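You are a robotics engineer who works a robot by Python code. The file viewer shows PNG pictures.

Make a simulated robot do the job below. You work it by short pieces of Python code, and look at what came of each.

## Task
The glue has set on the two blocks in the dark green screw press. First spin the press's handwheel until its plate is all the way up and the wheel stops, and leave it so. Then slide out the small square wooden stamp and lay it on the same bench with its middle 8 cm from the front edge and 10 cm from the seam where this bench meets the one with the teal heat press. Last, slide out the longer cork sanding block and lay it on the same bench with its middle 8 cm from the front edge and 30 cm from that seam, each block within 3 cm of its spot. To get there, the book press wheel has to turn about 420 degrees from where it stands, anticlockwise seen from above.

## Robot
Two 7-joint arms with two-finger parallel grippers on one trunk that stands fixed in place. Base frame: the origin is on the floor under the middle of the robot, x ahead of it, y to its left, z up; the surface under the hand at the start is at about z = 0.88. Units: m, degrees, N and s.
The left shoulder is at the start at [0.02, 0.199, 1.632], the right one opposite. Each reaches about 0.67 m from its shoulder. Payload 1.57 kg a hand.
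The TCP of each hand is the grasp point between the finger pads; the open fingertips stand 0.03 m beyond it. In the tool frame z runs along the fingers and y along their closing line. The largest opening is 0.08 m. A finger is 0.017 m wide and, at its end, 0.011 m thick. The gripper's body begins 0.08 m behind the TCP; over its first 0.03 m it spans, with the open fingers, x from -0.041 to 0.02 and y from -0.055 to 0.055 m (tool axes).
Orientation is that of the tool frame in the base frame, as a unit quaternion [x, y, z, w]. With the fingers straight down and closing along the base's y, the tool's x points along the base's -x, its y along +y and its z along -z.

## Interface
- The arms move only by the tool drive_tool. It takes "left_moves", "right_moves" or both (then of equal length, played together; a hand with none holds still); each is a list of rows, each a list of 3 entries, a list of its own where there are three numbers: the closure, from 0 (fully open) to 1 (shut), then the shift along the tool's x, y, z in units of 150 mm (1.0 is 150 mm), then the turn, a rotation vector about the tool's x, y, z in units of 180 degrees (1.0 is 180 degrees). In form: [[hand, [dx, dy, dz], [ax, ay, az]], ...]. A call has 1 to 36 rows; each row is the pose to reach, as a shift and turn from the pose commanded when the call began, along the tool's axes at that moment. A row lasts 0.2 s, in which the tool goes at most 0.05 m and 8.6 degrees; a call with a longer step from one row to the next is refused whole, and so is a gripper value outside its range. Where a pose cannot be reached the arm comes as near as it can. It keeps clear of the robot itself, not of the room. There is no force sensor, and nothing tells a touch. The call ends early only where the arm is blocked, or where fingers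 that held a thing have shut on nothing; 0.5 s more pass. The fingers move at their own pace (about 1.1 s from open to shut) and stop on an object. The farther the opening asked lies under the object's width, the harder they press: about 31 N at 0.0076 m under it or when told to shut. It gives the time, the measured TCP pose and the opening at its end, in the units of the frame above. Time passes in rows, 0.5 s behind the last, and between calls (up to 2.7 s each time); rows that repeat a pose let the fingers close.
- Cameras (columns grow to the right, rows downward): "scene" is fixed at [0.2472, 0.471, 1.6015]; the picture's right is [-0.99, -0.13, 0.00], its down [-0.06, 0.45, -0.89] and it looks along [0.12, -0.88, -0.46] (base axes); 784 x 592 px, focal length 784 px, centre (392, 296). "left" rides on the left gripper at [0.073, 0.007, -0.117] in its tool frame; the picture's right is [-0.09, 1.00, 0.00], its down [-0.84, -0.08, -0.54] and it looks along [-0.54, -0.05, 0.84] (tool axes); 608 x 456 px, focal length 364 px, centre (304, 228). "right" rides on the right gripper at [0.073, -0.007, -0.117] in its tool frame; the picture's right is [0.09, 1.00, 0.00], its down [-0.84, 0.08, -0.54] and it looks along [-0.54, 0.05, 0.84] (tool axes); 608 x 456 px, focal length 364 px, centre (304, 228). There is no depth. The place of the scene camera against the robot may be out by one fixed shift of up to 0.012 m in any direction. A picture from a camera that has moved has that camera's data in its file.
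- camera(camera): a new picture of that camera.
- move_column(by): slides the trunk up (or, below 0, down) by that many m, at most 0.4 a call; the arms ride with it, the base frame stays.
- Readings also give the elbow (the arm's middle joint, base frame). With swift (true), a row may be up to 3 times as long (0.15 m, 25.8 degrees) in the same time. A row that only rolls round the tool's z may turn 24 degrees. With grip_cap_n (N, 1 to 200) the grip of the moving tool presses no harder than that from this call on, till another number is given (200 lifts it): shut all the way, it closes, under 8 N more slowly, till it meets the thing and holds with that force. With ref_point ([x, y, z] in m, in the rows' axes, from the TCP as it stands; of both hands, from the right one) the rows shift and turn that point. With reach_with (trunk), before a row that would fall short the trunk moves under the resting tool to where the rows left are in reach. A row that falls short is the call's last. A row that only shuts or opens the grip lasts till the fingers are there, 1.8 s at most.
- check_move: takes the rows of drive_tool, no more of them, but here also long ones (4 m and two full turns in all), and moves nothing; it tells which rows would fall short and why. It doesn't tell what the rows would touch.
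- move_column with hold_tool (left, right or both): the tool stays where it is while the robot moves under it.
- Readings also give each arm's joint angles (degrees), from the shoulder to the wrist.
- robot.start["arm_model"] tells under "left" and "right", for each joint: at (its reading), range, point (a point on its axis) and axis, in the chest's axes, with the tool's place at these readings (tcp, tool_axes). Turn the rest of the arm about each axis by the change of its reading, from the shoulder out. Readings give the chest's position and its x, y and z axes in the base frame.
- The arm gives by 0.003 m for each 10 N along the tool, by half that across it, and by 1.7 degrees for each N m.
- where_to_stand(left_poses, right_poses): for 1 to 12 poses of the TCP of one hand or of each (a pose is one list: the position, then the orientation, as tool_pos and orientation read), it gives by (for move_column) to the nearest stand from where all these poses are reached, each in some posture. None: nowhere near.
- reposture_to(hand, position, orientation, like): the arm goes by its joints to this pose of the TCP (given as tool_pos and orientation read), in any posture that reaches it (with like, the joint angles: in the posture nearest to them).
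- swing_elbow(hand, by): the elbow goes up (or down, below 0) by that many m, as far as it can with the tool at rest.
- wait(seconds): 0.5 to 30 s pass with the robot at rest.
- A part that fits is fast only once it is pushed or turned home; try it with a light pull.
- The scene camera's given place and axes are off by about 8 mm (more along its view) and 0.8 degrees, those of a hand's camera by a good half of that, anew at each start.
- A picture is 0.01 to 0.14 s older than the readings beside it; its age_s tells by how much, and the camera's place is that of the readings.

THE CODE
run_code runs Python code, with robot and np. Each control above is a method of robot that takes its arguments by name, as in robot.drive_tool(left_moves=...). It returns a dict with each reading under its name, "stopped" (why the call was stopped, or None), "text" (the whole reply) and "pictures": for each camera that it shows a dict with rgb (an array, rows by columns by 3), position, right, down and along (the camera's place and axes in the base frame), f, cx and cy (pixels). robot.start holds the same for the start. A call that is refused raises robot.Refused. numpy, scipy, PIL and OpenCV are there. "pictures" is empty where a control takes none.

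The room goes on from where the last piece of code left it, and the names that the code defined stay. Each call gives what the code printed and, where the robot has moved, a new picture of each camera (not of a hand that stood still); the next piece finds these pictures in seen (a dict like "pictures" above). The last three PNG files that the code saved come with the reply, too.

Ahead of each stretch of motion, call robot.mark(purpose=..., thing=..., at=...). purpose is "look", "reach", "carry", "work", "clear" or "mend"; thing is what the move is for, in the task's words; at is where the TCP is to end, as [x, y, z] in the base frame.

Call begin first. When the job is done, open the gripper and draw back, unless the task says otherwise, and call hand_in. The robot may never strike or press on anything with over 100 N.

Request:
begin()

```text
The code runs in /workdir/runs/start0.
time: 0.0
left_tool_pos: [0.3468, -0.0311, 1.5217]
left_orientation: [0.0, 1.0, 0.0, 0.0]
left_opening: 0.0801
left_joint angles: [90.2, -6.1, -63.2, 66.7, 78.9, -114.5, 70.5]
left_elbow: [0.2562, 0.151, 1.6473]
right_tool_pos: [0.3133, -0.3756, 1.3978]
right_orientation: [-0.001, 1.0, -0.001, 0.0]
right_opening: 0.0802
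right_joint angles: [34.5, 65.8, -23.3, 97.0, 71.4, -105.3, 16.3]
right_elbow: [0.101, -0.4142, 1.5573]
trunk travel left (down, up): [-1.007, 0.233]
chest position: [-0.0001, -0.0002, 1.6326]
chest axes: [[1.0, 0.0, 0.0], [0.0, 1.0, 0.0], [0.0, 0.0, 1.0]]
at 0 s; pictures: scene, right, left
```

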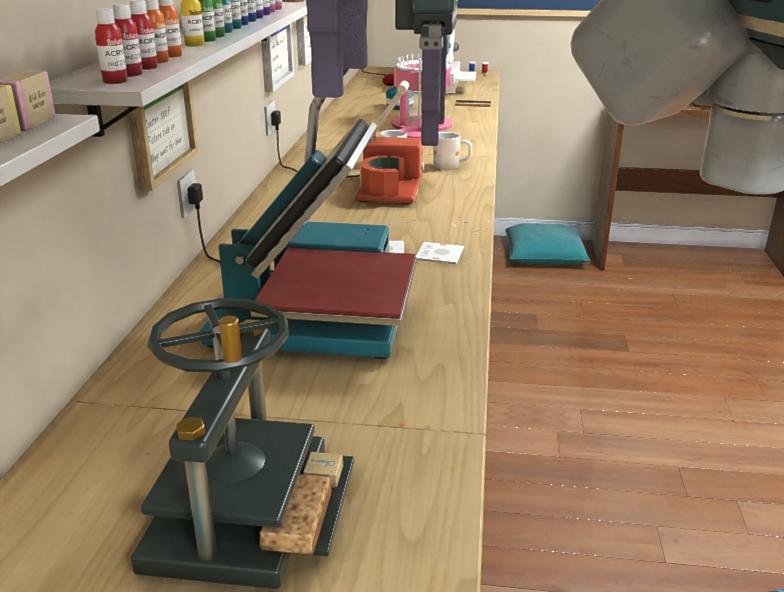

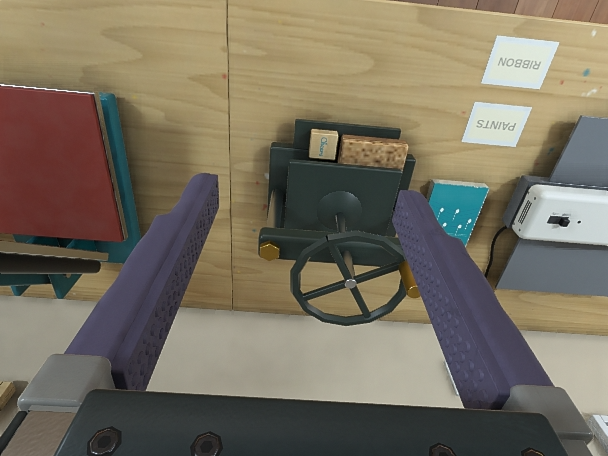

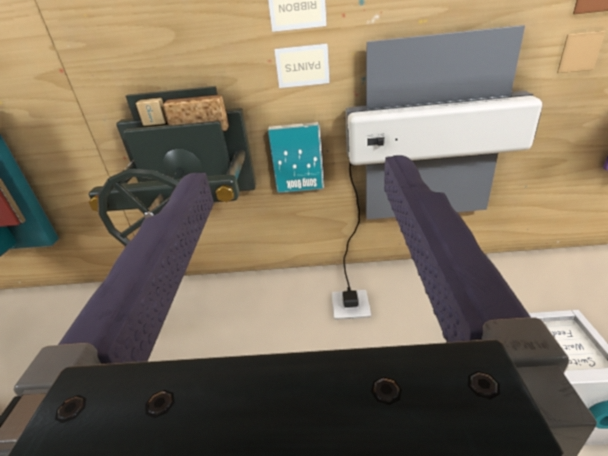

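```python
import cv2, json
from PIL import Image
S=robot.start
print(S.keys())
for k,v in S.items():
    if k not in('pictures',): print(k, v)
P0=S['pictures']
for n,p in P0.items():
    print(n,{k:(v if k!='rgb' else v.shape) for k,v in p.items()})
def crop(p,box,s,name,grid=True):
    x0,y0,x1,y1=box
    im=Image.fromarray(p['rgb'].astype(np.uint8)).crop(box).resize(((x1-x0)*s,(y1-y0)*s),Image.BICUBIC)
    a=np.array(im)
    if grid:
        for x in range((x0//20+1)*20,x1,20):
            X=int((x-x0+0.5)*s); cv2.line(a,(X,0),(X,8),(255,255,0),1); cv2.putText(a,str(x),(X-12,20),0,0.4,(255,255,0),1)
        for y in range((y0//20+1)*20,y1,20):
            Y=int((y-y0+0.5)*s); cv2.line(a,(0,Y),(8,Y),(255,255,0),1); cv2.putText(a,str(y),(10,Y+4),0,0.4,(255,255,0),1)
    Image.fromarray(a).save(name)
crop(P0['scene'],(110,280,380,592),4,'a.png')
crop(P0['right'],(230,100,450,340),5,'b.png')
crop(P0['left'],(70,70,290,260),5,'c.png')
```

```text
dict_keys(['stopped', 'text', 'time', 'left_tool_pos', 'left_orientation', 'left_opening', 'left_joint angles', 'left_elbow', 'right_tool_pos', 'right_orientation', 'right_opening', 'right_joint angles', 'right_elbow', 'trunk travel left (down, up)', 'chest position', 'chest axes', 'pictures', 'arm_model'])
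stopped None
text time: 0.0
left_tool_pos: [0.3468, -0.0311, 1.5217]
left_orientation: [0.0, 1.0, 0.0, 0.0]
left_opening: 0.0801
left_joint angles: [90.2, -6.1, -63.2, 66.7, 78.9, -114.5, 70.5]
left_elbow: [0.2562, 0.151, 1.6473]
right_tool_pos: [0.3133, -0.3756, 1.3978]
right_orientation: [-0.001, 1.0, -0.001, 0.0]
right_opening: 0.0802
right_joint angles: [34.5, 65.8, -23.3, 97.0, 71.4, -105.3, 16.3]
right_elbow: [0.101, -0.4142, 1.5573]
trunk travel left (down, up): [-1.007, 0.233]
chest position: [-0.0001, -0.0002, 1.6326]
chest axes: [[1.0, 0.0, 0.0], [0.0, 1.0, 0.0], [0.0, 0.0, 1.0]]
time 0.0
left_tool_pos [0.3468, -0.0311, 1.5217]
left_orientation [0.0, 1.0, 0.0, 0.0]
left_opening 0.0801
left_joint angles [90.2, -6.1, -63.2, 66.7, 78.9, -114.5, 70.5]
left_elbow [0.2562, 0.151, 1.6473]
right_tool_pos [0.3133, -0.3756, 1.3978]
right_orientation [-0.001, 1.0, -0.001, 0.0]
right_opening 0.0802
right_joint angles [34.5, 65.8, -23.3, 97.0, 71.4, -105.3, 16.3]
right_elbow [0.101, -0.4142, 1.5573]
trunk travel left (down, up) [-1.007, 0.233]
chest position [-0.0001, -0.0002, 1.6326]
chest axes [[1.0, 0.0, 0.0], [0.0, 1.0, 0.0], [0.0, 0.0, 1.0]]
arm_model {'left': {'at': [90.2, -6.11, -63.19, 66.68, 78.9, -114.55, 70.52], 'range': [[-66.0, 170.0], [-23.0, 147.0], [-147.0, 147.0], [2.0, 144.0], [-164.0, 164.0], [-115.0, 115.0], [-172.0, 172.0]], 'point': [[0.02, 0.1378, 0.0], [0.02, 0.1989, 0.0], [0.0914, 0.1913, 0.0002], [0.2553, 0.1502, 0.0126], [0.3018, 0.0963, 0.0374], [0.3476, -0.0324, 0.0998], [0.3476, -0.0323, 0.0448]], 'axis': [[0.0, -1.0, 0.0], [-0.0035, 0.0, 1.0], [-0.9943, 0.1064, -0.0035], [-0.0449, -0.4485, -0.8926], [-0.305, 0.857, -0.4153], [-0.9421, -0.3352, 0.0001], [0.0002, -0.0001, 1.0]], 'slides': [False, False, False, False, False, False, False], 'tcp':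 [0.3475, -0.0323, -0.1102], 'tool_axes': [[-1.0, -0.0018, 0.0002], [-0.0018, 1.0, 0.0001], [-0.0002, 0.0001, -1.0]]}, 'right': {'at': [34.54, 65.84, -23.28, 96.98, 71.36, -105.29, 16.27], 'range': [[-66.0, 170.0], [-23.0, 147.0], [-147.0, 147.0], [2.0, 144.0], [-164.0, 164.0], [-115.0, 115.0], [-172.0, 172.0]], 'point': [[0.02, -0.1378, 0.0], [0.02, -0.1989, 0.0], [0.0367, -0.2644, -0.0242], [0.1007, -0.4129, -0.0748], [0.1752, -0.417, -0.0643], [0.3142, -0.3762, -0.0248], [0.3142, -0.3763, -0.0798]], 'axis': [[0.0, -1.0, 0.0], [-0.8237, 0.0, -0.567], [0.2321, -0.9124, -0.3372], [-0.1496, -0.376, 0.9145], [0.9258, 0.2714, 0.263], [0.2811, -0.9597, 0.0009], [-0.0003, -0.0011, -1.0]], 'slides': [False, False, False, False, False, False, False], 'tcp': [0.3141, -0.3764, -0.2348], 'tool_axes': [[-1.0, -0.0009, 0.0003], [-0.0009, 1.0, -0.0011], [-0.0003, -0.0011, -1.0]]}}
scene {'position': array([0.2472, 0.471 , 1.6015]), 'right': array([-0.9916, -0.1297,  0.    ]), 'down': array([-0.0595,  0.4547, -0.8887]), 'along': array([ 0.1152, -0.8812, -0.4586]), 'f': 784.2, 'cx': 392.0, 'cy': 296.0, 'age_s': 0.022, 'rgb': (592, 784, 3)}
right {'position': array([ 0.2417, -0.3822,  1.5147]), 'right': array([-0.0932,  0.9957, -0.0028]), 'down': array([0.8371, 0.0799, 0.5412]), 'along': array([ 0.5391,  0.0481, -0.8409]), 'f': 364.3, 'cx': 304.0, 'cy': 228.0, 'age_s': 0.052, 'rgb': (456, 608, 3)}
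left {'position': array([ 0.2741, -0.0249,  1.6403]), 'right': array([8.92e-02, 9.96e-01, 5.00e-04]), 'down': array([ 0.8362, -0.0751,  0.5432]), 'along': array([ 0.5411, -0.048 , -0.8396]), 'f': 364.3, 'cx': 304.0, 'cy': 228.0, 'age_s': 0.027, 'rgb': (456, 608, 3)}
at 0 s; pictures: a.png, b.png, c.png
```

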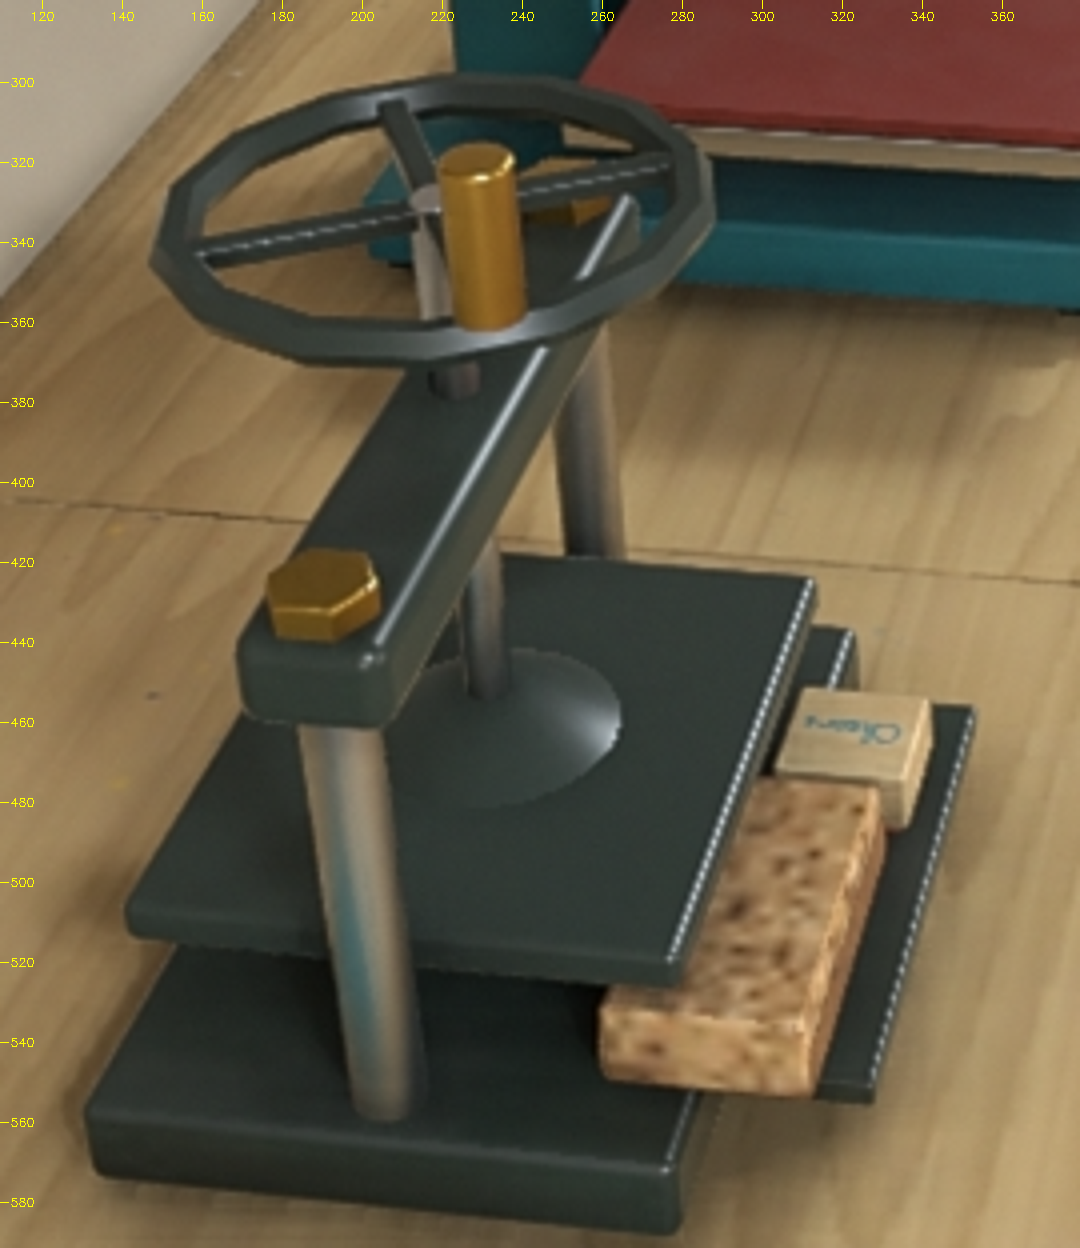

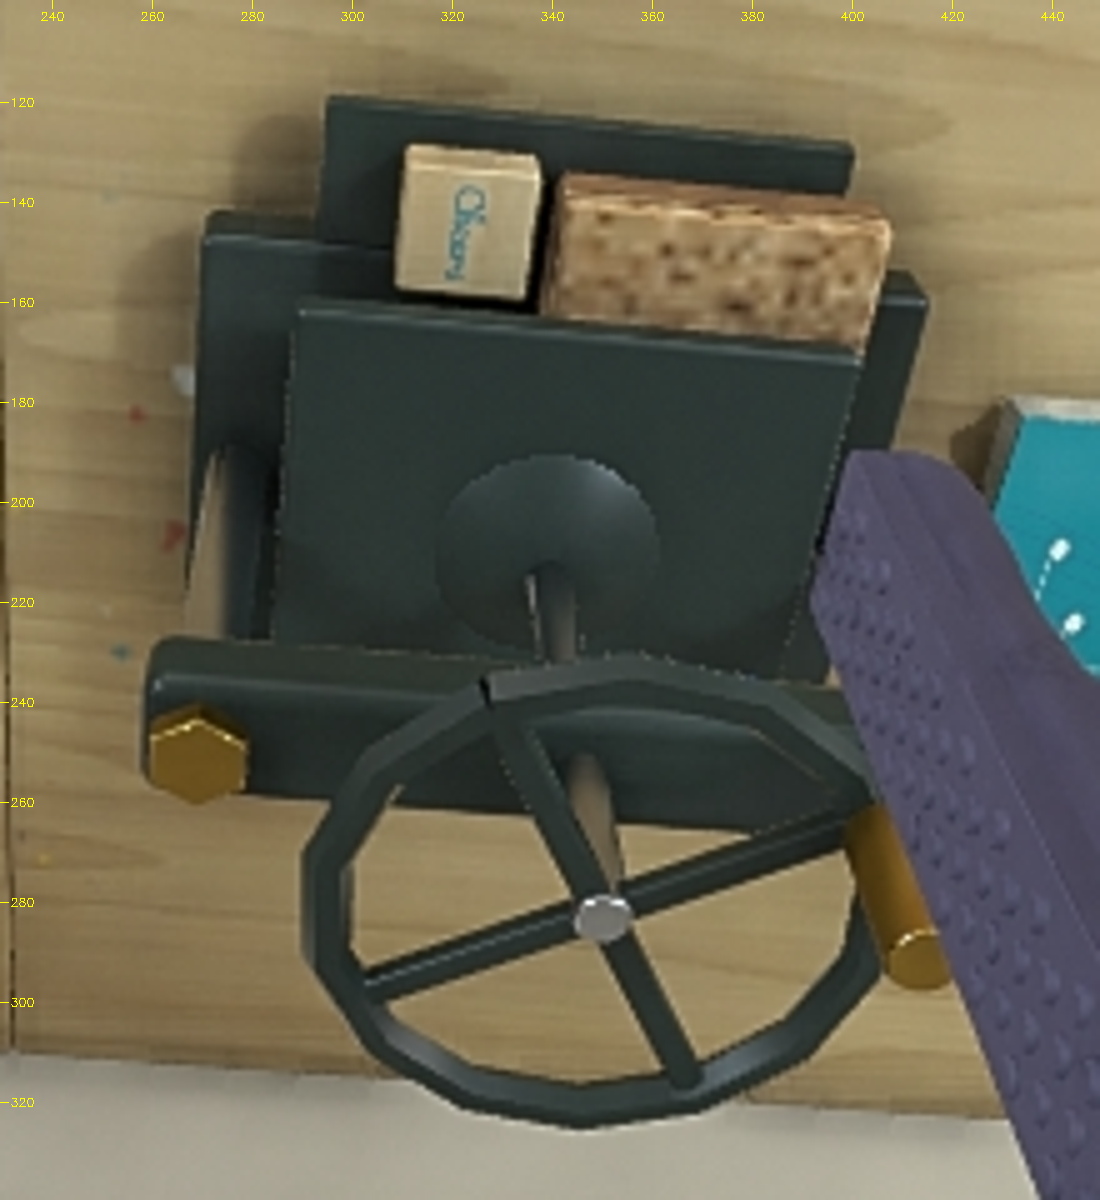

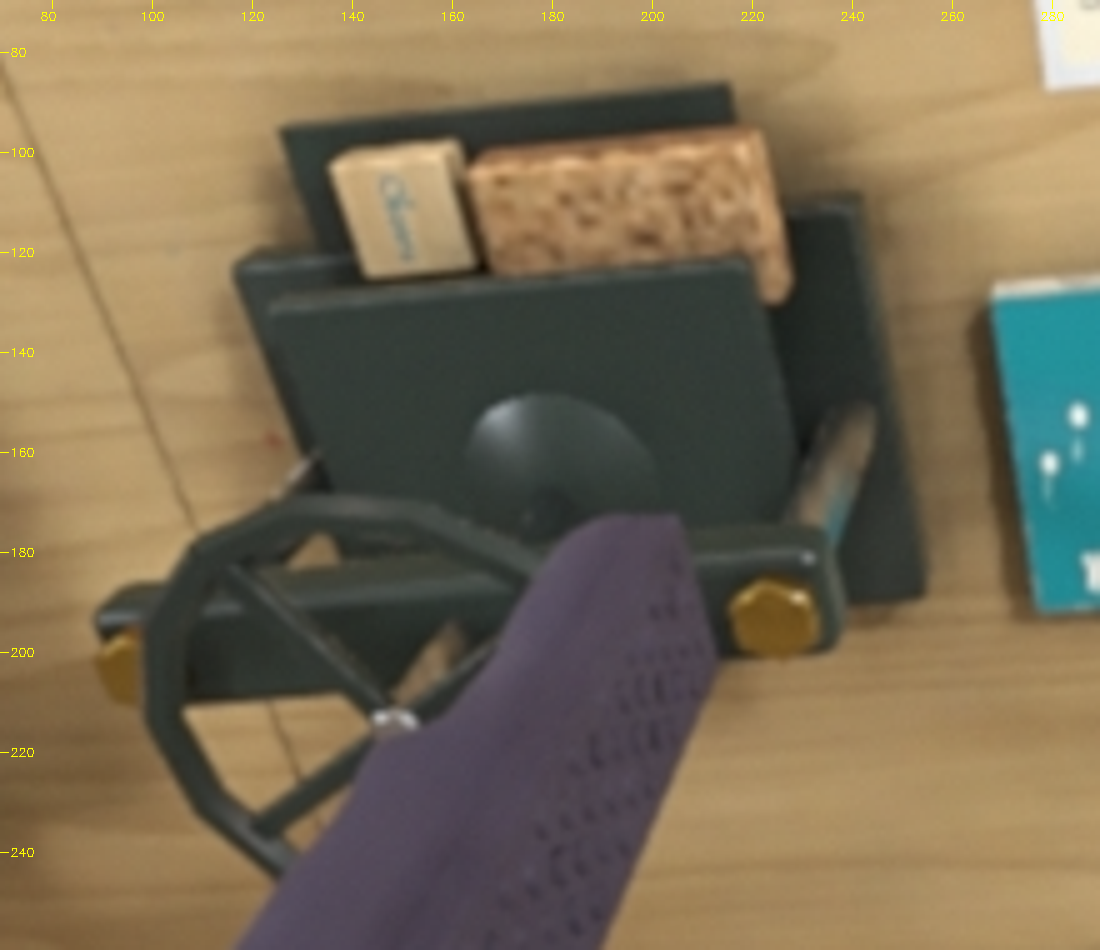

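```python
from scipy.spatial.transform import Rotation as Rot
from scipy.optimize import least_squares
np.set_printoptions(precision=4,suppress=True,linewidth=160)
def ray(p,uv):
    d=np.array(p['along'])+np.array(p['right'])*(uv[0]-p['cx'])/p['f']+np.array(p['down'])*(uv[1]-p['cy'])/p['f']
    return np.array(p['position']),d/np.linalg.norm(d)
def proj(p,X):
    d=np.array(X)-p['position']; z=d@p['along']
    return np.stack([p['cx']+p['f']*(d@p['right'])/z,p['cy']+p['f']*(d@p['down'])/z],-1)
def onz(p,uv,z):
    o,d=ray(p,uv); return o+d*(z-o[2])/d[2]
def tri(obs):
    A=np.zeros((3,3));b=np.zeros(3)
    for p,uv in obs:
        o,d=ray(p,uv);M=np.eye(3)-np.outer(d,d);A+=M;b+=M@o
    X=np.linalg.solve(A,b)
    return X,[proj(p,X)-uv for p,uv in obs]
sc=lambda X,Y:np.array([110+X/4,280+Y/4])
rc=lambda X,Y:np.array([230+X/5,100+Y/5])
lc=lambda X,Y:np.array([70+X/5,70+Y/5])
F={'hub':dict(scene=sc(432,201),right=rc(603,917),left=lc(395,724)),
'knob':dict(scene=sc(477,163),right=rc(921,960)),
'nut+':dict(scene=sc(323,575),left=lc(774,622)),
'plateF-':dict(scene=sc(813,580),right=rc(300,312),left=lc(270,307)),
'plateF+':dict(scene=sc(675,962),right=rc(862,358),left=lc(747,264)),
'shelf-':dict(scene=sc(975,707),right=rc(328,102),left=lc(280,132)),
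'shelf+':dict(scene=sc(873,1082),right=rc(853,150),left=lc(728,88)),
'baseF-':dict(scene=sc(855,629),right=rc(204,236),left=lc(235,270)),
'baseF+':dict(scene=sc(673,1167),right=rc(927,298),left=lc(860,208)),
'stB-':dict(scene=sc(805,688),right=rc(395,288),left=lc(365,279)),
'stB+':dict(scene=sc(775,770),right=rc(527,300),left=lc(478,269)),
'stF+':dict(scene=sc(905,783),right=rc(540,172),left=lc(455,152)),
'stF-':dict(scene=sc(930,698),right=rc(405,160),left=lc(332,165)),
'ckF+':dict(scene=sc(808,1020),right=rc(890,225),left=lc(760,142)),
'ckF-':dict(scene=sc(878,788),right=rc(560,195),left=lc(470,168)),
'ckB+':dict(scene=sc(600,1005),left=lc(792,302)),
}
for k,o in F.items():
    X,r=tri([(P0[c],uv) for c,uv in o.items()]); print(k,X,np.round(r,1).tolist())
crop(P0['scene'],(380,300,560,592),4,'a.png')
crop(P0['right'],(150,0,608,200),3,'b.png')
crop(P0['left'],(0,0,350,200),4,'c.png')
```

```text
hub [ 0.5509 -0.2928  1.1479] [[1.0, -1.9], [-0.0, -4.1], [1.7, 3.1]]
knob [ 0.5158 -0.2291  1.1983] [[-2.6, -2.1], [0.4, -3.1]]
nut+ [ 0.5506 -0.1842  1.0901] [[1.3, 0.5], [0.2, 0.8]]
plateF- [ 0.4702 -0.386   0.9521] [[-1.2, -2.4], [-0.4, -3.8], [2.1, 1.7]]
plateF+ [ 0.4694 -0.1994  0.9529] [[-1.2, -2.8], [-0.5, -3.2], [2.0, 1.4]]
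shelf- [ 0.415  -0.3823  0.9053] [[-1.8, -2.0], [-0.4, -3.5], [1.7, 1.1]]
shelf+ [ 0.4144 -0.2048  0.9067] [[-1.9, -2.2], [-0.2, -3.3], [1.5, 1.2]]
baseF- [ 0.4659 -0.421   0.9042] [[-1.9, -1.8], [-0.1, -3.2], [1.2, 0.9]]
baseF+ [ 0.4646 -0.1648  0.9055] [[-1.6, -1.3], [0.5, -2.9], [0.5, 1.4]]
stB- [ 0.4677 -0.3552  0.9307] [[-1.6, -2.8], [-0.6, -3.6], [2.3, 1.1]]
stB+ [ 0.4674 -0.3101  0.9323] [[-1.7, -2.5], [-0.4, -3.4], [1.8, 1.2]]
stF+ [ 0.4244 -0.31    0.9291] [[-1.6, -0.9], [0.6, -3.4], [0.4, 1.7]]
stF- [ 0.4246 -0.3556  0.9291] [[-1.5, -1.9], [-0.2, -3.4], [1.6, 1.4]]
ckF+ [ 0.4294 -0.1935  0.937 ] [[-1.3, -0.2], [1.1, -2.8], [-0.4, 1.8]]
ckF- [ 0.4306 -0.3035  0.9324] [[-0.7, -1.3], [0.2, -3.2], [1.2, 2.0]]
ckB+ [ 0.4888 -0.1927  0.9356] [[0.9, 0.2], [0.1, 0.5]]
at 0 s; pictures: a.png, b.png, c.png
```

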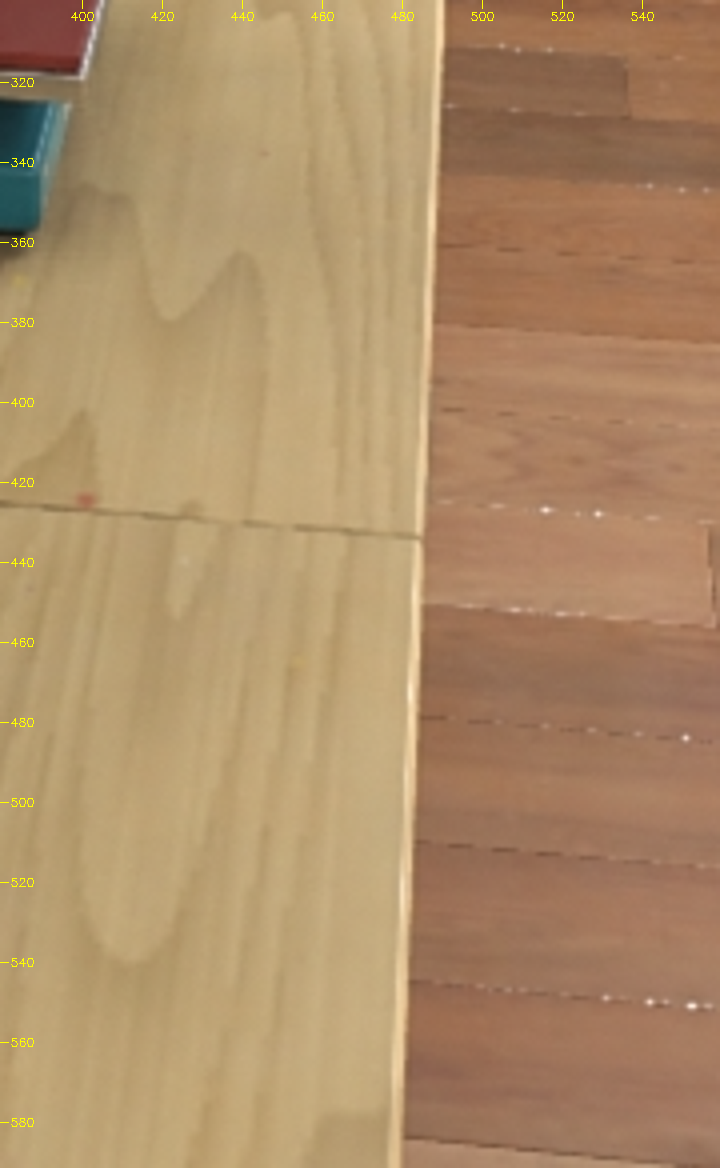

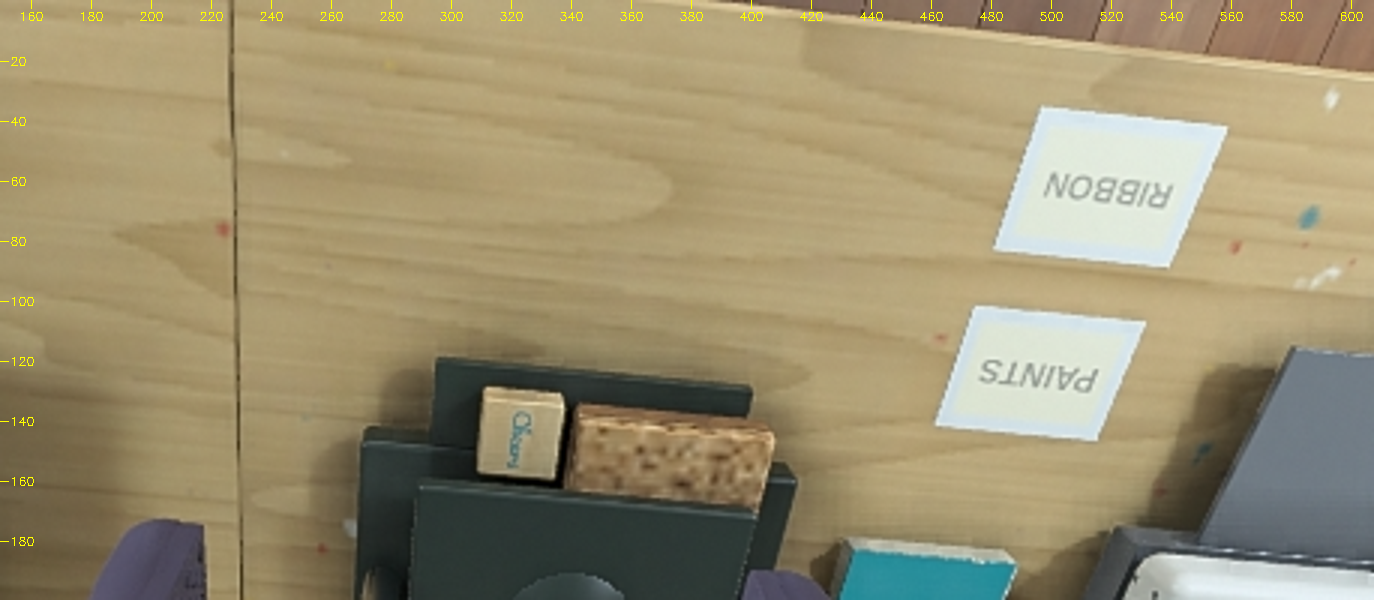

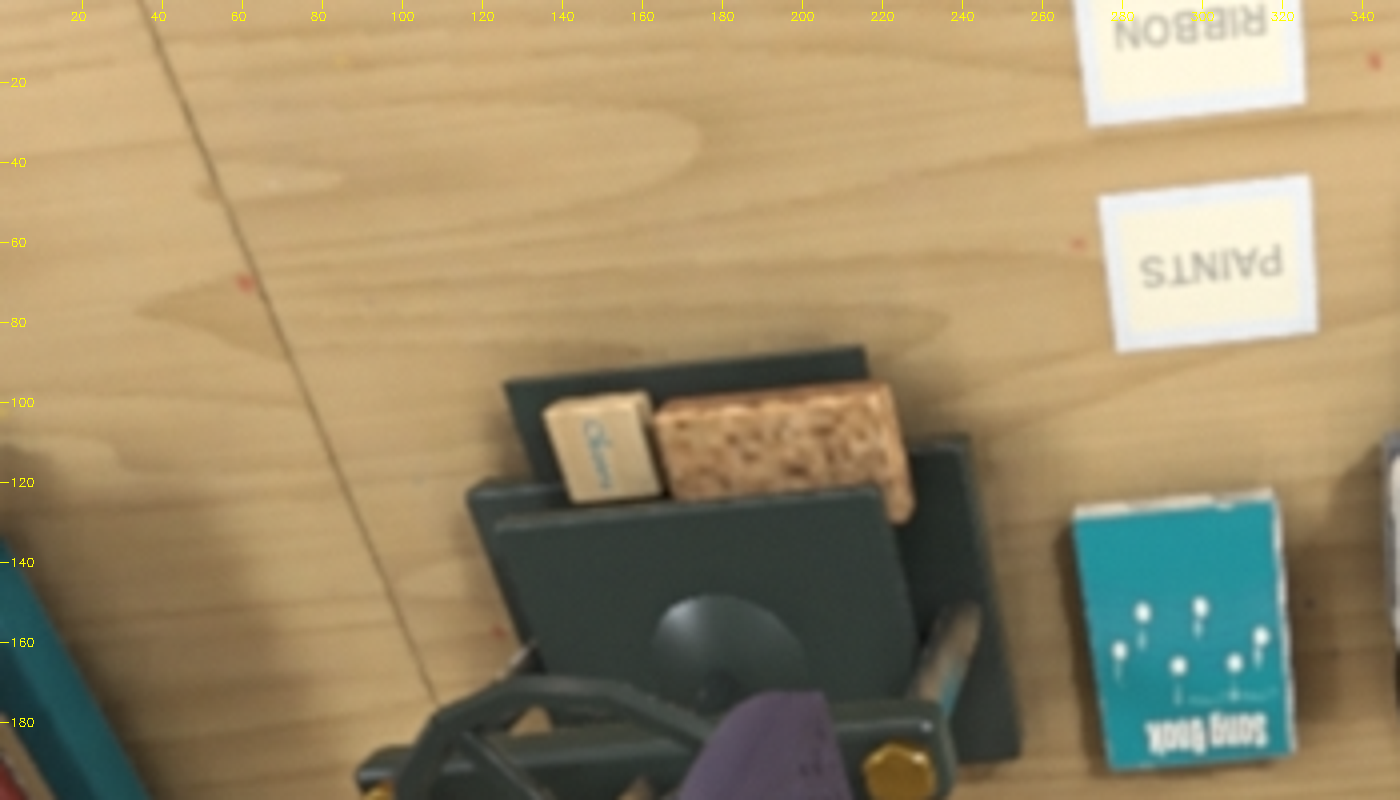

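```python
r2=lambda X,Y:np.array([150+X/3,Y/3]); l2=lambda X,Y:np.array([X/4,Y/4]); s2=lambda X,Y:np.array([380+X/4,300+Y/4])
F.update({'t_red':dict(scene=s2(86,500),right=r2(223,229),left=l2(245,284)),
't_red2':dict(right=r2(322,549),left=l2(499,633)),
't_red3':dict(right=r2(940,338),left=l2(1078,244)),
't_red4':dict(right=r2(1236,247),left=l2(1374,62)),
't_p1':dict(right=r2(975,305),left=l2(1098,196)),
't_p2':dict(right=r2(1147,322),left=l2(1310,175)),
't_p3':dict(right=r2(1098,441),left=l2(1319,331)),
't_p4':dict(right=r2(935,426),left=l2(1117,352)),
't_r3':dict(right=r2(1169,268),left=l2(1306,103)),
't_r4':dict(right=r2(993,249),left=l2(1089,127)),
})
OBS=[(k,c,P0[c],uv) for k,o in F.items() for c,uv in o.items()]
CN=['scene','right','left']
def corr(p,e):
    R=np.stack([p['right'],p['down'],p['along']],1)
    R2=R@Rot.from_rotvec(e[3:]).as_matrix()
    q=dict(p); q['position']=np.array(p['position'])+R@e[:3]; q['right'],q['down'],q['along']=R2.T
    return q
def BA(OBS,extra=None):
    keys=sorted({o[0] for o in OBS}); 
    X0=np.array([tri([(o[2],o[3]) for o in OBS if o[0]==k])[0] for k in keys])
    def res(v):
        E=v[:18].reshape(3,6); zt=v[18]; X=dict(zip(keys,v[19:].reshape(-1,3))); r=[]
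        for k,c,p,uv in OBS: r+=list((proj(corr(p,E[CN.index(c)]),X[k])-uv)/0.6)
        r+=list(E[0,:3]/0.008)+list(E[0,3:]/np.radians(0.5))
        for i in(1,2): r+=list(E[i,:3]/0.003)+list(E[i,3:]/np.radians(0.3))
        r+=[(X[k][2]-zt)/0.0005 for k in keys if k.startswith('t_')]
        r+=[(zt-0.88)/0.005]
        for a,b in[('plateF-','plateF+'),('shelf-','shelf+'),('baseF-','baseF+')]: r.append((X[a][2]-X[b][2])/0.0005)
        if extra: r+=extra(X,E)
        return np.array(r)
    s=least_squares(res,np.r_[np.zeros(18),0.88,X0.ravel()],loss='soft_l1',x_scale=0.003)
    v=s.x
    return dict(zip(CN,v[:18].reshape(3,6))),v[18],dict(zip(keys,v[19:].reshape(-1,3))),s
E,zt,X,s=BA(OBS)
print(E,zt,s.cost)
for k in X: print(k,X[k])
C0={c:corr(P0[c],E[c]) for c in CN}
print('seam',[onz(C0['scene'],uv,zt) for uv in (s2(422,538),s2(0,502),sc(20,501))],[onz(C0['right'],uv,zt) for uv in (r2(232,0),r2(241,598))],[onz(C0['left'],uv,zt) for uv in (l2(139,0),l2(436,700))])
print('edge',[onz(C0['scene'],uv,zt) for uv in (s2(423,538),s2(402,1160),s2(444,0))],[onz(C0['right'],uv,zt) for uv in (r2(720,0),r2(1370,72))])
crop(P0['right'],(150,150,480,330),4,'b.png')
```

```text
{'scene': array([ 0.0051,  0.0054,  0.0019,  0.0095, -0.0058,  0.005 ]), 'right': array([-0.0004, -0.003 ,  0.0004,  0.003 , -0.0011, -0.0025]), 'left': array([ 0.0008,  0.0048, -0.0002,  0.0006, -0.    ,  0.0019])} 0.8819417126407579 25.018781729438164
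baseF+ [ 0.4643 -0.1673  0.908 ]
baseF- [ 0.4657 -0.4218  0.908 ]
ckB+ [ 0.4892 -0.1902  0.9451]
ckF+ [ 0.4293 -0.197   0.9395]
ckF- [ 0.4308 -0.3051  0.9353]
hub [ 0.5509 -0.2938  1.1495]
knob [ 0.5134 -0.2312  1.1989]
nut+ [ 0.5504 -0.1823  1.0971]
plateF+ [ 0.4692 -0.2007  0.9546]
plateF- [ 0.4702 -0.3871  0.9546]
shelf+ [ 0.4142 -0.2065  0.9087]
shelf- [ 0.415  -0.3832  0.9087]
stB+ [ 0.4672 -0.3113  0.9348]
stB- [ 0.4676 -0.3561  0.9334]
stF+ [ 0.4242 -0.3122  0.9324]
stF- [ 0.4246 -0.3567  0.9322]
t_p1 [ 0.3623 -0.0865  0.882 ]
t_p2 [0.3623 0.0133 0.882 ]
t_p3 [0.4321 0.014  0.882 ]
t_p4 [ 0.4326 -0.0862  0.882 ]
t_r3 [0.333  0.013  0.8819]
t_r4 [ 0.333  -0.0868  0.882 ]
t_red [ 0.3628 -0.5042  0.8818]
t_red2 [ 0.5486 -0.446   0.8819]
t_red3 [ 0.3821 -0.0994  0.8819]
t_red4 [0.3193 0.0444 0.8819]
seam [array([ 0.2348, -0.4927,  0.8819]), array([ 0.3948, -0.4956,  0.8819]), array([ 0.8213, -0.497 ,  0.8819])] [array([ 0.2565, -0.4976,  0.8819]), array([ 0.5891, -0.4978,  0.8819])] [array([ 0.2458, -0.4988,  0.8819]), array([ 0.5845, -0.496 ,  0.8819])]
edge [array([ 0.2345, -0.4927,  0.8819]), array([ 0.2326, -0.1942,  0.8819]), array([ 0.2359, -0.9382,  0.8819])] [array([ 0.2339, -0.2599,  0.8819]), array([0.2331, 0.0718, 0.8819])]
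at 0 s; pictures: b.png
```

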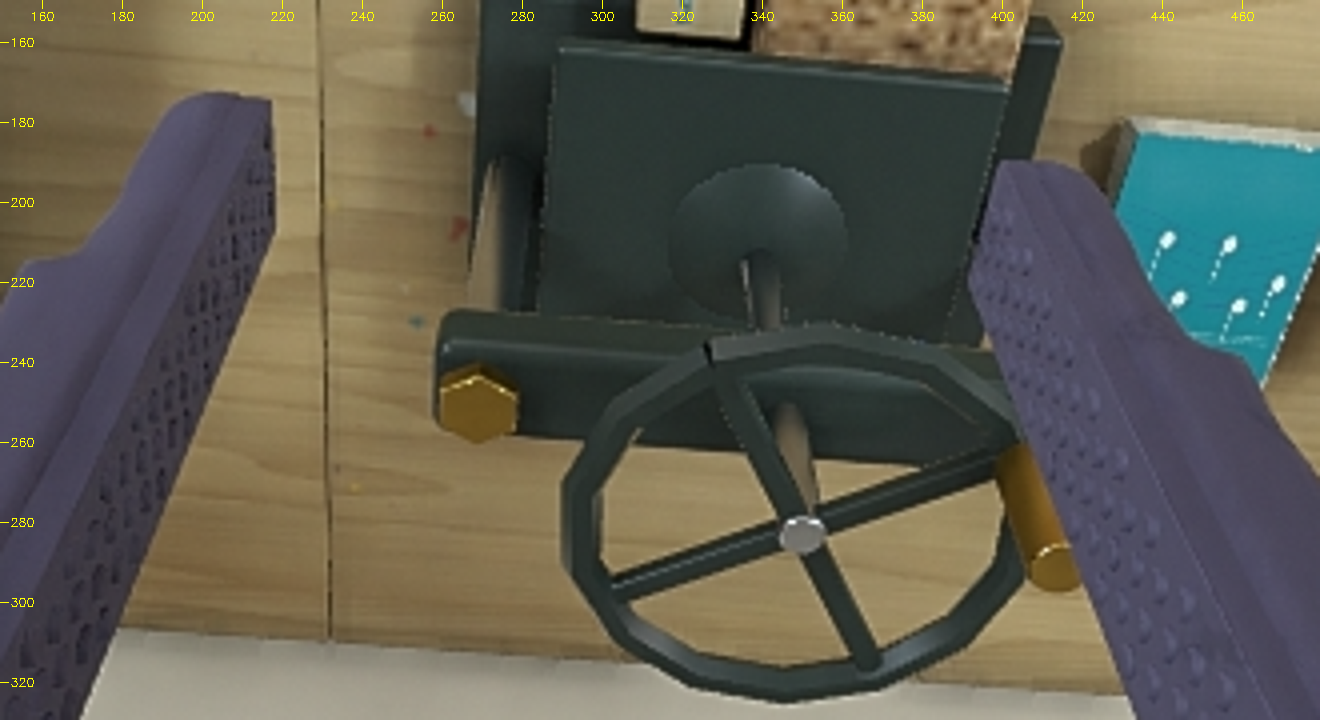

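```python
AM=S['arm_model']
def fk(side,q,cz,full=False):
    m=AM[side]; R=np.eye(3); t=np.zeros(3); pts=[]
    for i in range(7):
        p=np.array(m['point'][i]); a=np.array(m['axis'][i]); a=a/np.linalg.norm(a)
        pts.append(R@p+t+[0,0,cz])
        Ri=Rot.from_rotvec(a*np.radians(q[i]-m['at'][i])).as_matrix()
        t=t+R@(p-Ri@p); R=R@Ri
    P=R@np.array(m['tcp'])+t+[0,0,cz]; Rt=R@np.array(m['tool_axes']).T
    return (P,Rt,pts) if full else (P,Rt)
def ik(side,P,R,cz,q0,w=1e-4):
    rg=np.array(AM[side]['range'])
    def f(q):
        p,r=fk(side,q,cz)
        return np.r_[(p-P)*10,Rot.from_matrix(R.T@r).as_rotvec(),w*(q-q0)]
    s=least_squares(f,np.clip(q0,rg[:,0]+1,rg[:,1]-1),bounds=(rg[:,0],rg[:,1]))
    e=f(s.x); return s.x,np.linalg.norm(e[:3])/10,np.degrees(np.linalg.norm(e[3:6]))
def ori(yaw,pitch,camup=True):
    y,p=np.radians([yaw,pitch])
    z=np.array([np.cos(y)*np.cos(p),np.sin(y)*np.cos(p),-np.sin(p)])
    x=np.array([np.cos(y)*np.sin(p),np.sin(y)*np.sin(p),np.cos(p)])*(1 if camup else -1)
    return np.stack([x,np.cross(z,x),z],1)
quat=lambda R:Rot.from_matrix(R).as_quat().tolist()
# wheel geometry from rim outlines
hub=X['hub']
for c,pts in (('scene',[sc(195,255),sc(672,163),sc(393,103),sc(490,318),sc(150,262),sc(716,215)]),('right',[rc(365,990),rc(690,1088),rc(500,710),rc(845,822),rc(482,680),rc(583,1129),rc(302,855)])):
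    for uv in pts:
        w=onz(C0[c],uv,1.147); print(c,w,np.linalg.norm((w-hub)[:2]).round(4),np.degrees(np.arctan2(*(w-hub)[1::-1])).round(1))
for z in(1.19,1.195,1.2): print(z,onz(C0['scene'],sc(477,163),z),onz(C0['right'],rc(921,960),z))
qr=np.array(S['right_joint angles'])
for cz in(1.40,1.34):
  for yaw,pitch in((-10,22),(-25,22)):
    for q0 in (np.array([30,50,-20,90,-60,40,-30.]),np.array([30,50,-20,90,100,-40,150.])):
        print(cz,yaw,pitch)
        q=q0
        for a in range(120,541,60):
            P=np.r_[hub[:2]+0.07*np.array([np.cos(np.radians(a)),np.sin(np.radians(a))]),1.182]
            q,e1,e2=ik('right',P,ori(yaw,pitch),cz,q); print('  ',a,q.round(0),round(e1,4),round(e2,1),fk('right',q,cz,True)[2][3])
```

```text
scene [ 0.6111 -0.2599  1.147 ] 0.0691 29.4
scene [ 0.4902 -0.3297  1.147 ] 0.0705 -149.4
scene [ 0.5869 -0.3574  1.147 ] 0.073 -60.5
scene [ 0.5167 -0.2368  1.147 ] 0.0665 121.0
scene [ 0.6223 -0.2546  1.147 ] 0.0814 28.8
scene [ 0.4692 -0.3004  1.147 ] 0.082 -175.4
right [ 0.585  -0.3532  1.147 ] 0.0684 -60.2
right [ 0.6131 -0.2584  1.147 ] 0.0716 29.7
right [ 0.4895 -0.329   1.147 ] 0.0707 -150.2
right [ 0.5153 -0.2372  1.147 ] 0.0669 122.2
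right [ 0.4812 -0.3345  1.147 ] 0.0807 -149.7
right [ 0.6325 -0.2858  1.147 ] 0.082 5.6
right [ 0.5397 -0.3737  1.147 ] 0.0807 -98.0
1.19 [ 0.5191 -0.2466  1.19  ] [ 0.5217 -0.2268  1.19  ]
1.195 [ 0.5157 -0.2378  1.195 ] [ 0.5173 -0.2292  1.195 ]
1.2 [ 0.5123 -0.2289  1.2   ] [ 0.513  -0.2316  1.2   ]
1.4 -10 22
   120 [  41.   43.  -56.  101.   -7.  -60. -106.] 0.0 0.0 [ 0.1564 -0.3451  1.2662]
   180 [  34.   59.  -54.  109.   -5.  -54. -101.] 0.0 0.0 [ 0.1132 -0.3923  1.2912]
   240 [  40.   60.  -54.   93.    2.  -38. -105.] 0.0 0.0 [ 0.1195 -0.3958  1.304 ]
   300 [  54.   45.  -61.   64.   10.  -27. -116.] 0.0 0.0 [ 0.1781 -0.3519  1.3026]
   360 [  59.   30.  -62.   52.    5.  -30. -116.] 0.0 0.0 [ 0.2141 -0.3002  1.3002]
   420 [  53.   32.  -61.   74.   -3.  -48. -109.] 0.0 0.0 [ 0.1998 -0.3054  1.2808]
   480 [  43.   44.  -60.  101.   -6.  -61. -104.] 0.0 0.0 [ 0.1591 -0.3479  1.2721]
   540 [ 37.  60. -58. 109.  -5. -54. -98.] 0.0 0.0 [ 0.1157 -0.3942  1.297 ]
1.4 -10 22
   120 [ 19. -14.  13. 101. -11. -48. 172.] 0.0 0.0 [ 0.1207 -0.1477  1.1875]
   180 [ 13.  -4.  18. 109.   4. -53. 168.] 0.0 0.0 [ 0.0973 -0.1905  1.1723]
   240 [ 22.   7.  21.  93.  15. -49. 164.] 0.0 0.0 [ 0.1301 -0.2385  1.1897]
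   300 [ 39.   9.  18.  64.  12. -37. 162.] 0.0 0.0 [ 0.1873 -0.2441  1.233 ]
   360 [ 47.   0.  19.  52.  -4. -30. 170.] 0.0 0.0 [ 0.2129 -0.2086  1.2565]
   420 [ 37. -13.  20.  74. -15. -38. 172.] 0.0 0.0 [ 0.1796 -0.1523  1.2261]
   480 [ 20. -17.  16. 101. -10. -47. 168.] 0.0 0.0 [ 0.1224 -0.1368  1.1913]
   540 [ 14.  -7.  21. 109.   4. -53. 164.] 0.0 0.0 [ 0.1011 -0.1785  1.1744]
1.4 -25 22
   120 [  35.   25.  -43.   94.  -20.  -75. -112.] 0.0 0.0 [ 0.1648 -0.2845  1.228 ]
   180 [  26.   40.  -38.  107.  -15.  -72. -111.] 0.0 0.0 [ 0.1244 -0.3394  1.2349]
   240 [  31.   44.  -35.   93.   -8.  -58. -113.] 0.0 0.0 [ 0.1326 -0.3532  1.2537]
   300 [  47.   31.  -39.   63.   -8.  -45. -118.] 0.0 0.0 [ 0.1902 -0.3076  1.2691]
   360 [  57.   16.  -42.   43.  -17.  -43. -113.] 0.0 0.0 [ 0.2267 -0.2479  1.287 ]
   420 [  48.   15.  -44.   65.  -20.  -60. -111.] 0.0 0.0 [ 0.2081 -0.2451  1.2572]
   480 [  35.   25.  -43.   94.  -21.  -75. -112.] 0.0 0.0 [ 0.1643 -0.2835  1.227 ]
   540 [  26.   39.  -37.  107.  -15.  -72. -111.] 0.0 0.0 [ 0.1239 -0.3383  1.2336]
1.4 -25 22
   120 [ 22. -23.  19.  99. -22. -44. 172.] 0.0037 8.7 [ 0.1261 -0.1131  1.2018]
   180 [ 19. -23.  24. 107. -23. -45. 172.] 0.0001 0.3 [ 0.1151 -0.1152  1.1954]
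   240 [ 28. -10.  29.  93. -14. -44. 172.] 0.0 0.0 [ 0.1515 -0.1698  1.2006]
   300 [ 47.  -9.  39.  63. -26. -30. 172.] 0.0 0.0 [ 0.2086 -0.1772  1.2522]
   360 [ 73. -19.  93.  43. -77.  -4. 172.] 0.0001 0.1 [ 0.2438 -0.1451  1.3297]
   420 [  95.  -23.  147.   62. -119.   19.  172.] 0.0091 1.7 [ 0.2468 -0.1185  1.3996]
   480 [104. -23. 147.  98.  -1. -51.  50.] 0.0179 18.3 [ 0.2442 -0.1185  1.4343]
   540 [105. -23. 147. 108.   9. -54.  44.] 0.0076 7.5 [ 0.2437 -0.1185  1.4376]
1.34 -10 22
   120 [ 117.   33. -147.  107. -164.   58.  129.] 0.0003 1.0 [ 0.2154 -0.3187  1.4133]
   180 [  46.   64.  -52.  116. -164.   60.   68.] 0.0015 4.2 [ 0.1198 -0.4047  1.2652]
   240 [  41.   63.  -45.  100. -164.   45.   61.] 0.0 0.0 [ 0.1176 -0.4028  1.2574]
   300 [  56.   47.  -50.   73. -159.   37.   47.] 0.0 0.0 [ 0.1756 -0.3608  1.2536]
   360 [  66.   35.  -63.   62. -164.   39.   57.] 0.0 0.0 [ 0.2148 -0.3188  1.2653]
   420 [  89.   38. -108.   82. -164.   50.   96.] 0.0 0.0 [ 0.2245 -0.3253  1.3298]
   480 [ 117.   33. -147.  107. -164.   58.  129.] 0.0003 1.0 [ 0.2154 -0.3187  1.4133]
   540 [  46.   64.  -52.  116. -164.   60.   68.] 0.0015 4.2 [ 0.1198 -0.4047  1.2651]
1.34 -10 22
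   120 [ 26. -14.  11. 108. -13. -62. 172.] 0.0 0.0 [ 0.1444 -0.1477  1.1404]
   180 [ 21.  -5.  19. 116.   1. -68. 167.] 0.0 0.0 [ 0.1287 -0.186   1.1257]
   240 [ 29.   5.  24. 100.  11. -63. 163.] 0.0 0.0 [ 0.157  -0.2307  1.1448]
   300 [ 44.   7.  21.  73.   7. -50. 162.] 0.0 0.0 [ 0.2018 -0.2368  1.187 ]
   360 [ 51.  -1.  18.  62.  -6. -43. 170.] 0.0 0.0 [ 0.2207 -0.2039  1.2074]
   420 [ 41. -14.  18.  82. -16. -50. 172.] 0.0 0.0 [ 0.193  -0.1497  1.1801]
   480 [ 27. -18.  15. 108. -13. -61. 167.] 0.0 0.0 [ 0.1457 -0.1333  1.1456]
   540 [ 22.  -9.  22. 116.   1. -68. 162.] 0.0 0.0 [ 0.1332 -0.1709  1.1295]
1.34 -25 22
   120 [  44.   29.  -46.  101.  -11.  -84. -115.] 0.0 0.0 [ 0.1857 -0.2981  1.1964]
   180 [  36.   44.  -39.  114.   -5.  -82. -114.] 0.0 0.0 [ 0.1435 -0.3537  1.2032]
   240 [  39.   48.  -36.  100.    2.  -66. -117.] 0.0 0.0 [ 0.1428 -0.3675  1.2201]
   300 [  53.   35.  -40.   71.    1.  -55. -124.] 0.0 0.0 [ 0.1951 -0.3232  1.2314]
   360 [  61.   21.  -44.   55.   -6.  -53. -120.] 0.0 0.0 [ 0.2298 -0.267   1.2439]
   420 [  55.   19.  -46.   73.  -11.  -69. -117.] 0.0 0.0 [ 0.2199 -0.2599  1.2206]
   480 [  44.   28.  -45.  101.  -12.  -84. -116.] 0.0 0.0 [ 0.185  -0.2965  1.1946]
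   540 [  35.   44.  -38.  114.   -5.  -82. -115.] 0.0 0.0 [ 0.1429 -0.352   1.2008]
1.34 -25 22
   120 [ 28. -23.  15. 105. -26. -57. 172.] 0.0037 8.1 [ 0.1473 -0.1118  1.1553]
   180 [ 25. -22.  20. 114. -26. -59. 172.] 0.0 0.0 [ 0.1379 -0.119   1.146 ]
   240 [ 34.  -9.  27. 100. -16. -57. 171.] 0.0 0.0 [ 0.1716 -0.1716  1.1551]
   300 [ 50.  -9.  35.  71. -26. -43. 172.] 0.0 0.0 [ 0.2175 -0.1749  1.2047]
   360 [ 69. -23.  66.  55. -58. -23. 172.] 0.0 0.0 [ 0.2383 -0.1284  1.2674]
   420 [ 45. -23.  28.  79. -31. -44. 172.] 0.0038 8.7 [ 0.196  -0.1167  1.198 ]
   480 [ 28. -23.  15. 105. -26. -57. 172.] 0.0037 8.1 [ 0.1473 -0.1118  1.1554]
   540 [ 25. -22.  20. 114. -26. -59. 172.] 0.0 0.0 [ 0.1379 -0.119   1.146 ]
at 0 s; pictures: none, as the robot has not moved
```

```python
Rw=ori(-5,22)
K0=np.array([0.5138,-0.2302,1.180])
pre=K0-Rw[:,2]*0.075
DZ=0.24
qg,e1,e2=ik('right',pre+[0,0,DZ],Rw,1.6326,np.array([36,55,-52,110,0,-60,-100.]))
print(pre,qg,e1,e2)
for t in np.linspace(0,1,9):
    P,R,pts=fk('right',qr+(qg-qr)*t,1.6326,True); print(round(t,2),P,'wrist',pts[5],'cam',P+R@[0.073,0,-0.117])
poses=[list(np.r_[hub[:2]+0.075*np.array([np.cos(np.radians(a)),np.sin(np.radians(a))]),1.185])+quat(Rw) for a in range(0,360,45)]
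print(robot.where_to_stand(right_poses=poses)['text'])
q=qg
for p in poses:
    q,e1,e2=ik('right',np.array(p[:3]),Rw,1.6326-DZ,q); print(q.round(0),round(e1,4))
```

```text
[ 0.4445 -0.2241  1.2081] [  35.5613   56.4972  -54.8764  126.6754   -3.572   -68.9263 -105.164 ] 6.791389029139015e-07 0.0005709603870124272
0.0 [ 0.3139 -0.3759  1.3974] wrist [ 0.3142 -0.376   1.6074] cam [ 0.2411 -0.376   1.5146]
0.12 [ 0.3338 -0.3797  1.3872] wrist [ 0.3143 -0.3526  1.5945] cam [ 0.2539 -0.3883  1.4993]
0.25 [ 0.3555 -0.3786  1.3826] wrist [ 0.3118 -0.3294  1.582 ] cam [ 0.2741 -0.3967  1.4924]
0.38 [ 0.3779 -0.3711  1.3834] wrist [ 0.3069 -0.3066  1.5702] cam [ 0.2997 -0.3968  1.494 ]
0.5 [ 0.3996 -0.3561  1.389 ] wrist [ 0.2997 -0.2845  1.5593] cam [ 0.3272 -0.3847  1.5028]
0.62 [ 0.419  -0.3333  1.3988] wrist [ 0.2903 -0.2633  1.5493] cam [ 0.3518 -0.3588  1.5165]
0.75 [ 0.4341 -0.3029  1.4124] wrist [ 0.2788 -0.2431  1.5404] cam [ 0.3685 -0.3198  1.5325]
0.88 [ 0.4432 -0.266   1.429 ] wrist [ 0.2655 -0.2243  1.5329] cam [ 0.3732 -0.2709  1.5477]
1.0 [ 0.4445 -0.2241  1.4481] wrist [ 0.2505 -0.2071  1.5267] cam [ 0.3637 -0.2171  1.5596]
by: -0.4
[  62.   32.  -64.   50.   16.  -24. -126.] 0.0
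[  56.   33.  -61.   68.    5.  -38. -117.] 0.0
[  49.   39.  -59.   91.   -1.  -52. -111.] 0.0
[  41.   52.  -58.  108.   -3.  -56. -106.] 0.0
[  36.   64.  -56.  112.   -2.  -48. -101.] 0.0
[  39.   67.  -56.   99.    3.  -34. -104.] 0.0
[  52.   58.  -64.   77.   14.  -24. -115.] 0.0
[  63.   43.  -71.   56.   22.  -19. -123.] 0.0
at 0 s; pictures: scene
```

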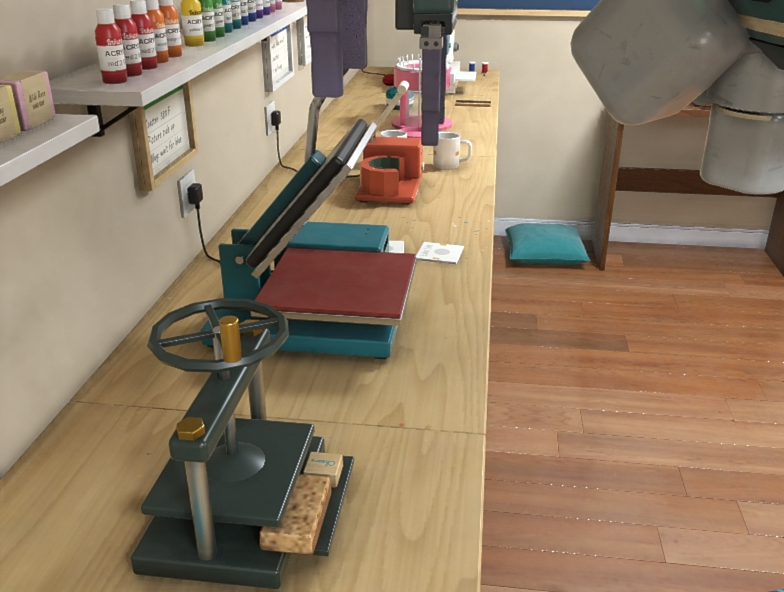

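```python
DZ=0.30
qg,e1,e2=ik('right',pre+[0,0,DZ],Rw,1.6326,np.array([45,58,-55,125,5,-70,-105.]))
print(qg,e1,e2)
robot.mark(purpose='reach',thing="press's handwheel knob",at=K0.tolist())
r=robot.reposture_to(hand='right',position=(pre+[0,0,DZ]).tolist(),orientation=quat(Rw),like=qg.tolist()); print(r['text'])
if r['stopped'] is None:
    r=robot.move_column(by=-DZ); print(r['text'])
```

```text
[  47.9937   59.1598  -54.6177  132.1195    9.7736  -76.1937 -108.8688] 3.914339530565163e-07 0.0005708666572289492
time: 2.9
left_tool_pos: [0.3468, -0.0311, 1.5216]
left_orientation: [0.0, 1.0, 0.0, 0.0]
left_opening: 0.0801
left_joint angles: [90.1, -6.1, -63.2, 66.8, 78.9, -114.5, 70.5]
left_elbow: [0.2562, 0.151, 1.6473]
right_tool_pos: [0.4433, -0.224, 1.5075]
right_orientation: [0.829, -0.034, 0.558, 0.025]
right_opening: 0.0802
right_joint angles: [49.4, 59.8, -56.4, 132.1, 9.9, -75.8, -108.1]
right_elbow: [0.1358, -0.3955, 1.5544]
trunk travel left (down, up): [-1.007, 0.233]
chest position: [0.0001, -0.0003, 1.6328]
chest axes: [[1.0, 0.0, 0.0], [0.0, 1.0, 0.0], [0.0, 0.0, 1.0]]
time: 7.0
left_tool_pos: [0.3477, -0.0335, 1.2226]
left_orientation: [0.0, 1.0, 0.0, 0.0]
left_opening: 0.0801
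left_joint angles: [90.1, -6.2, -62.9, 66.7, 78.6, -114.7, 70.5]
left_elbow: [0.2538, 0.1485, 1.3452]
right_tool_pos: [0.4445, -0.2235, 1.2083]
right_orientation: [0.828, -0.035, 0.558, 0.025]
right_opening: 0.0802
right_joint angles: [47.4, 59.0, -53.7, 132.1, 10.1, -76.2, -109.7]
right_elbow: [0.1342, -0.3948, 1.251]
trunk travel left (down, up): [-0.707, 0.533]
chest position: [-0.0003, 0.0004, 1.3331]
chest axes: [[1.0, 0.0, 0.0], [0.0, 1.0, 0.0], [0.0, 0.0, 1.0]]
at 7 s; pictures: scene, right, left
```

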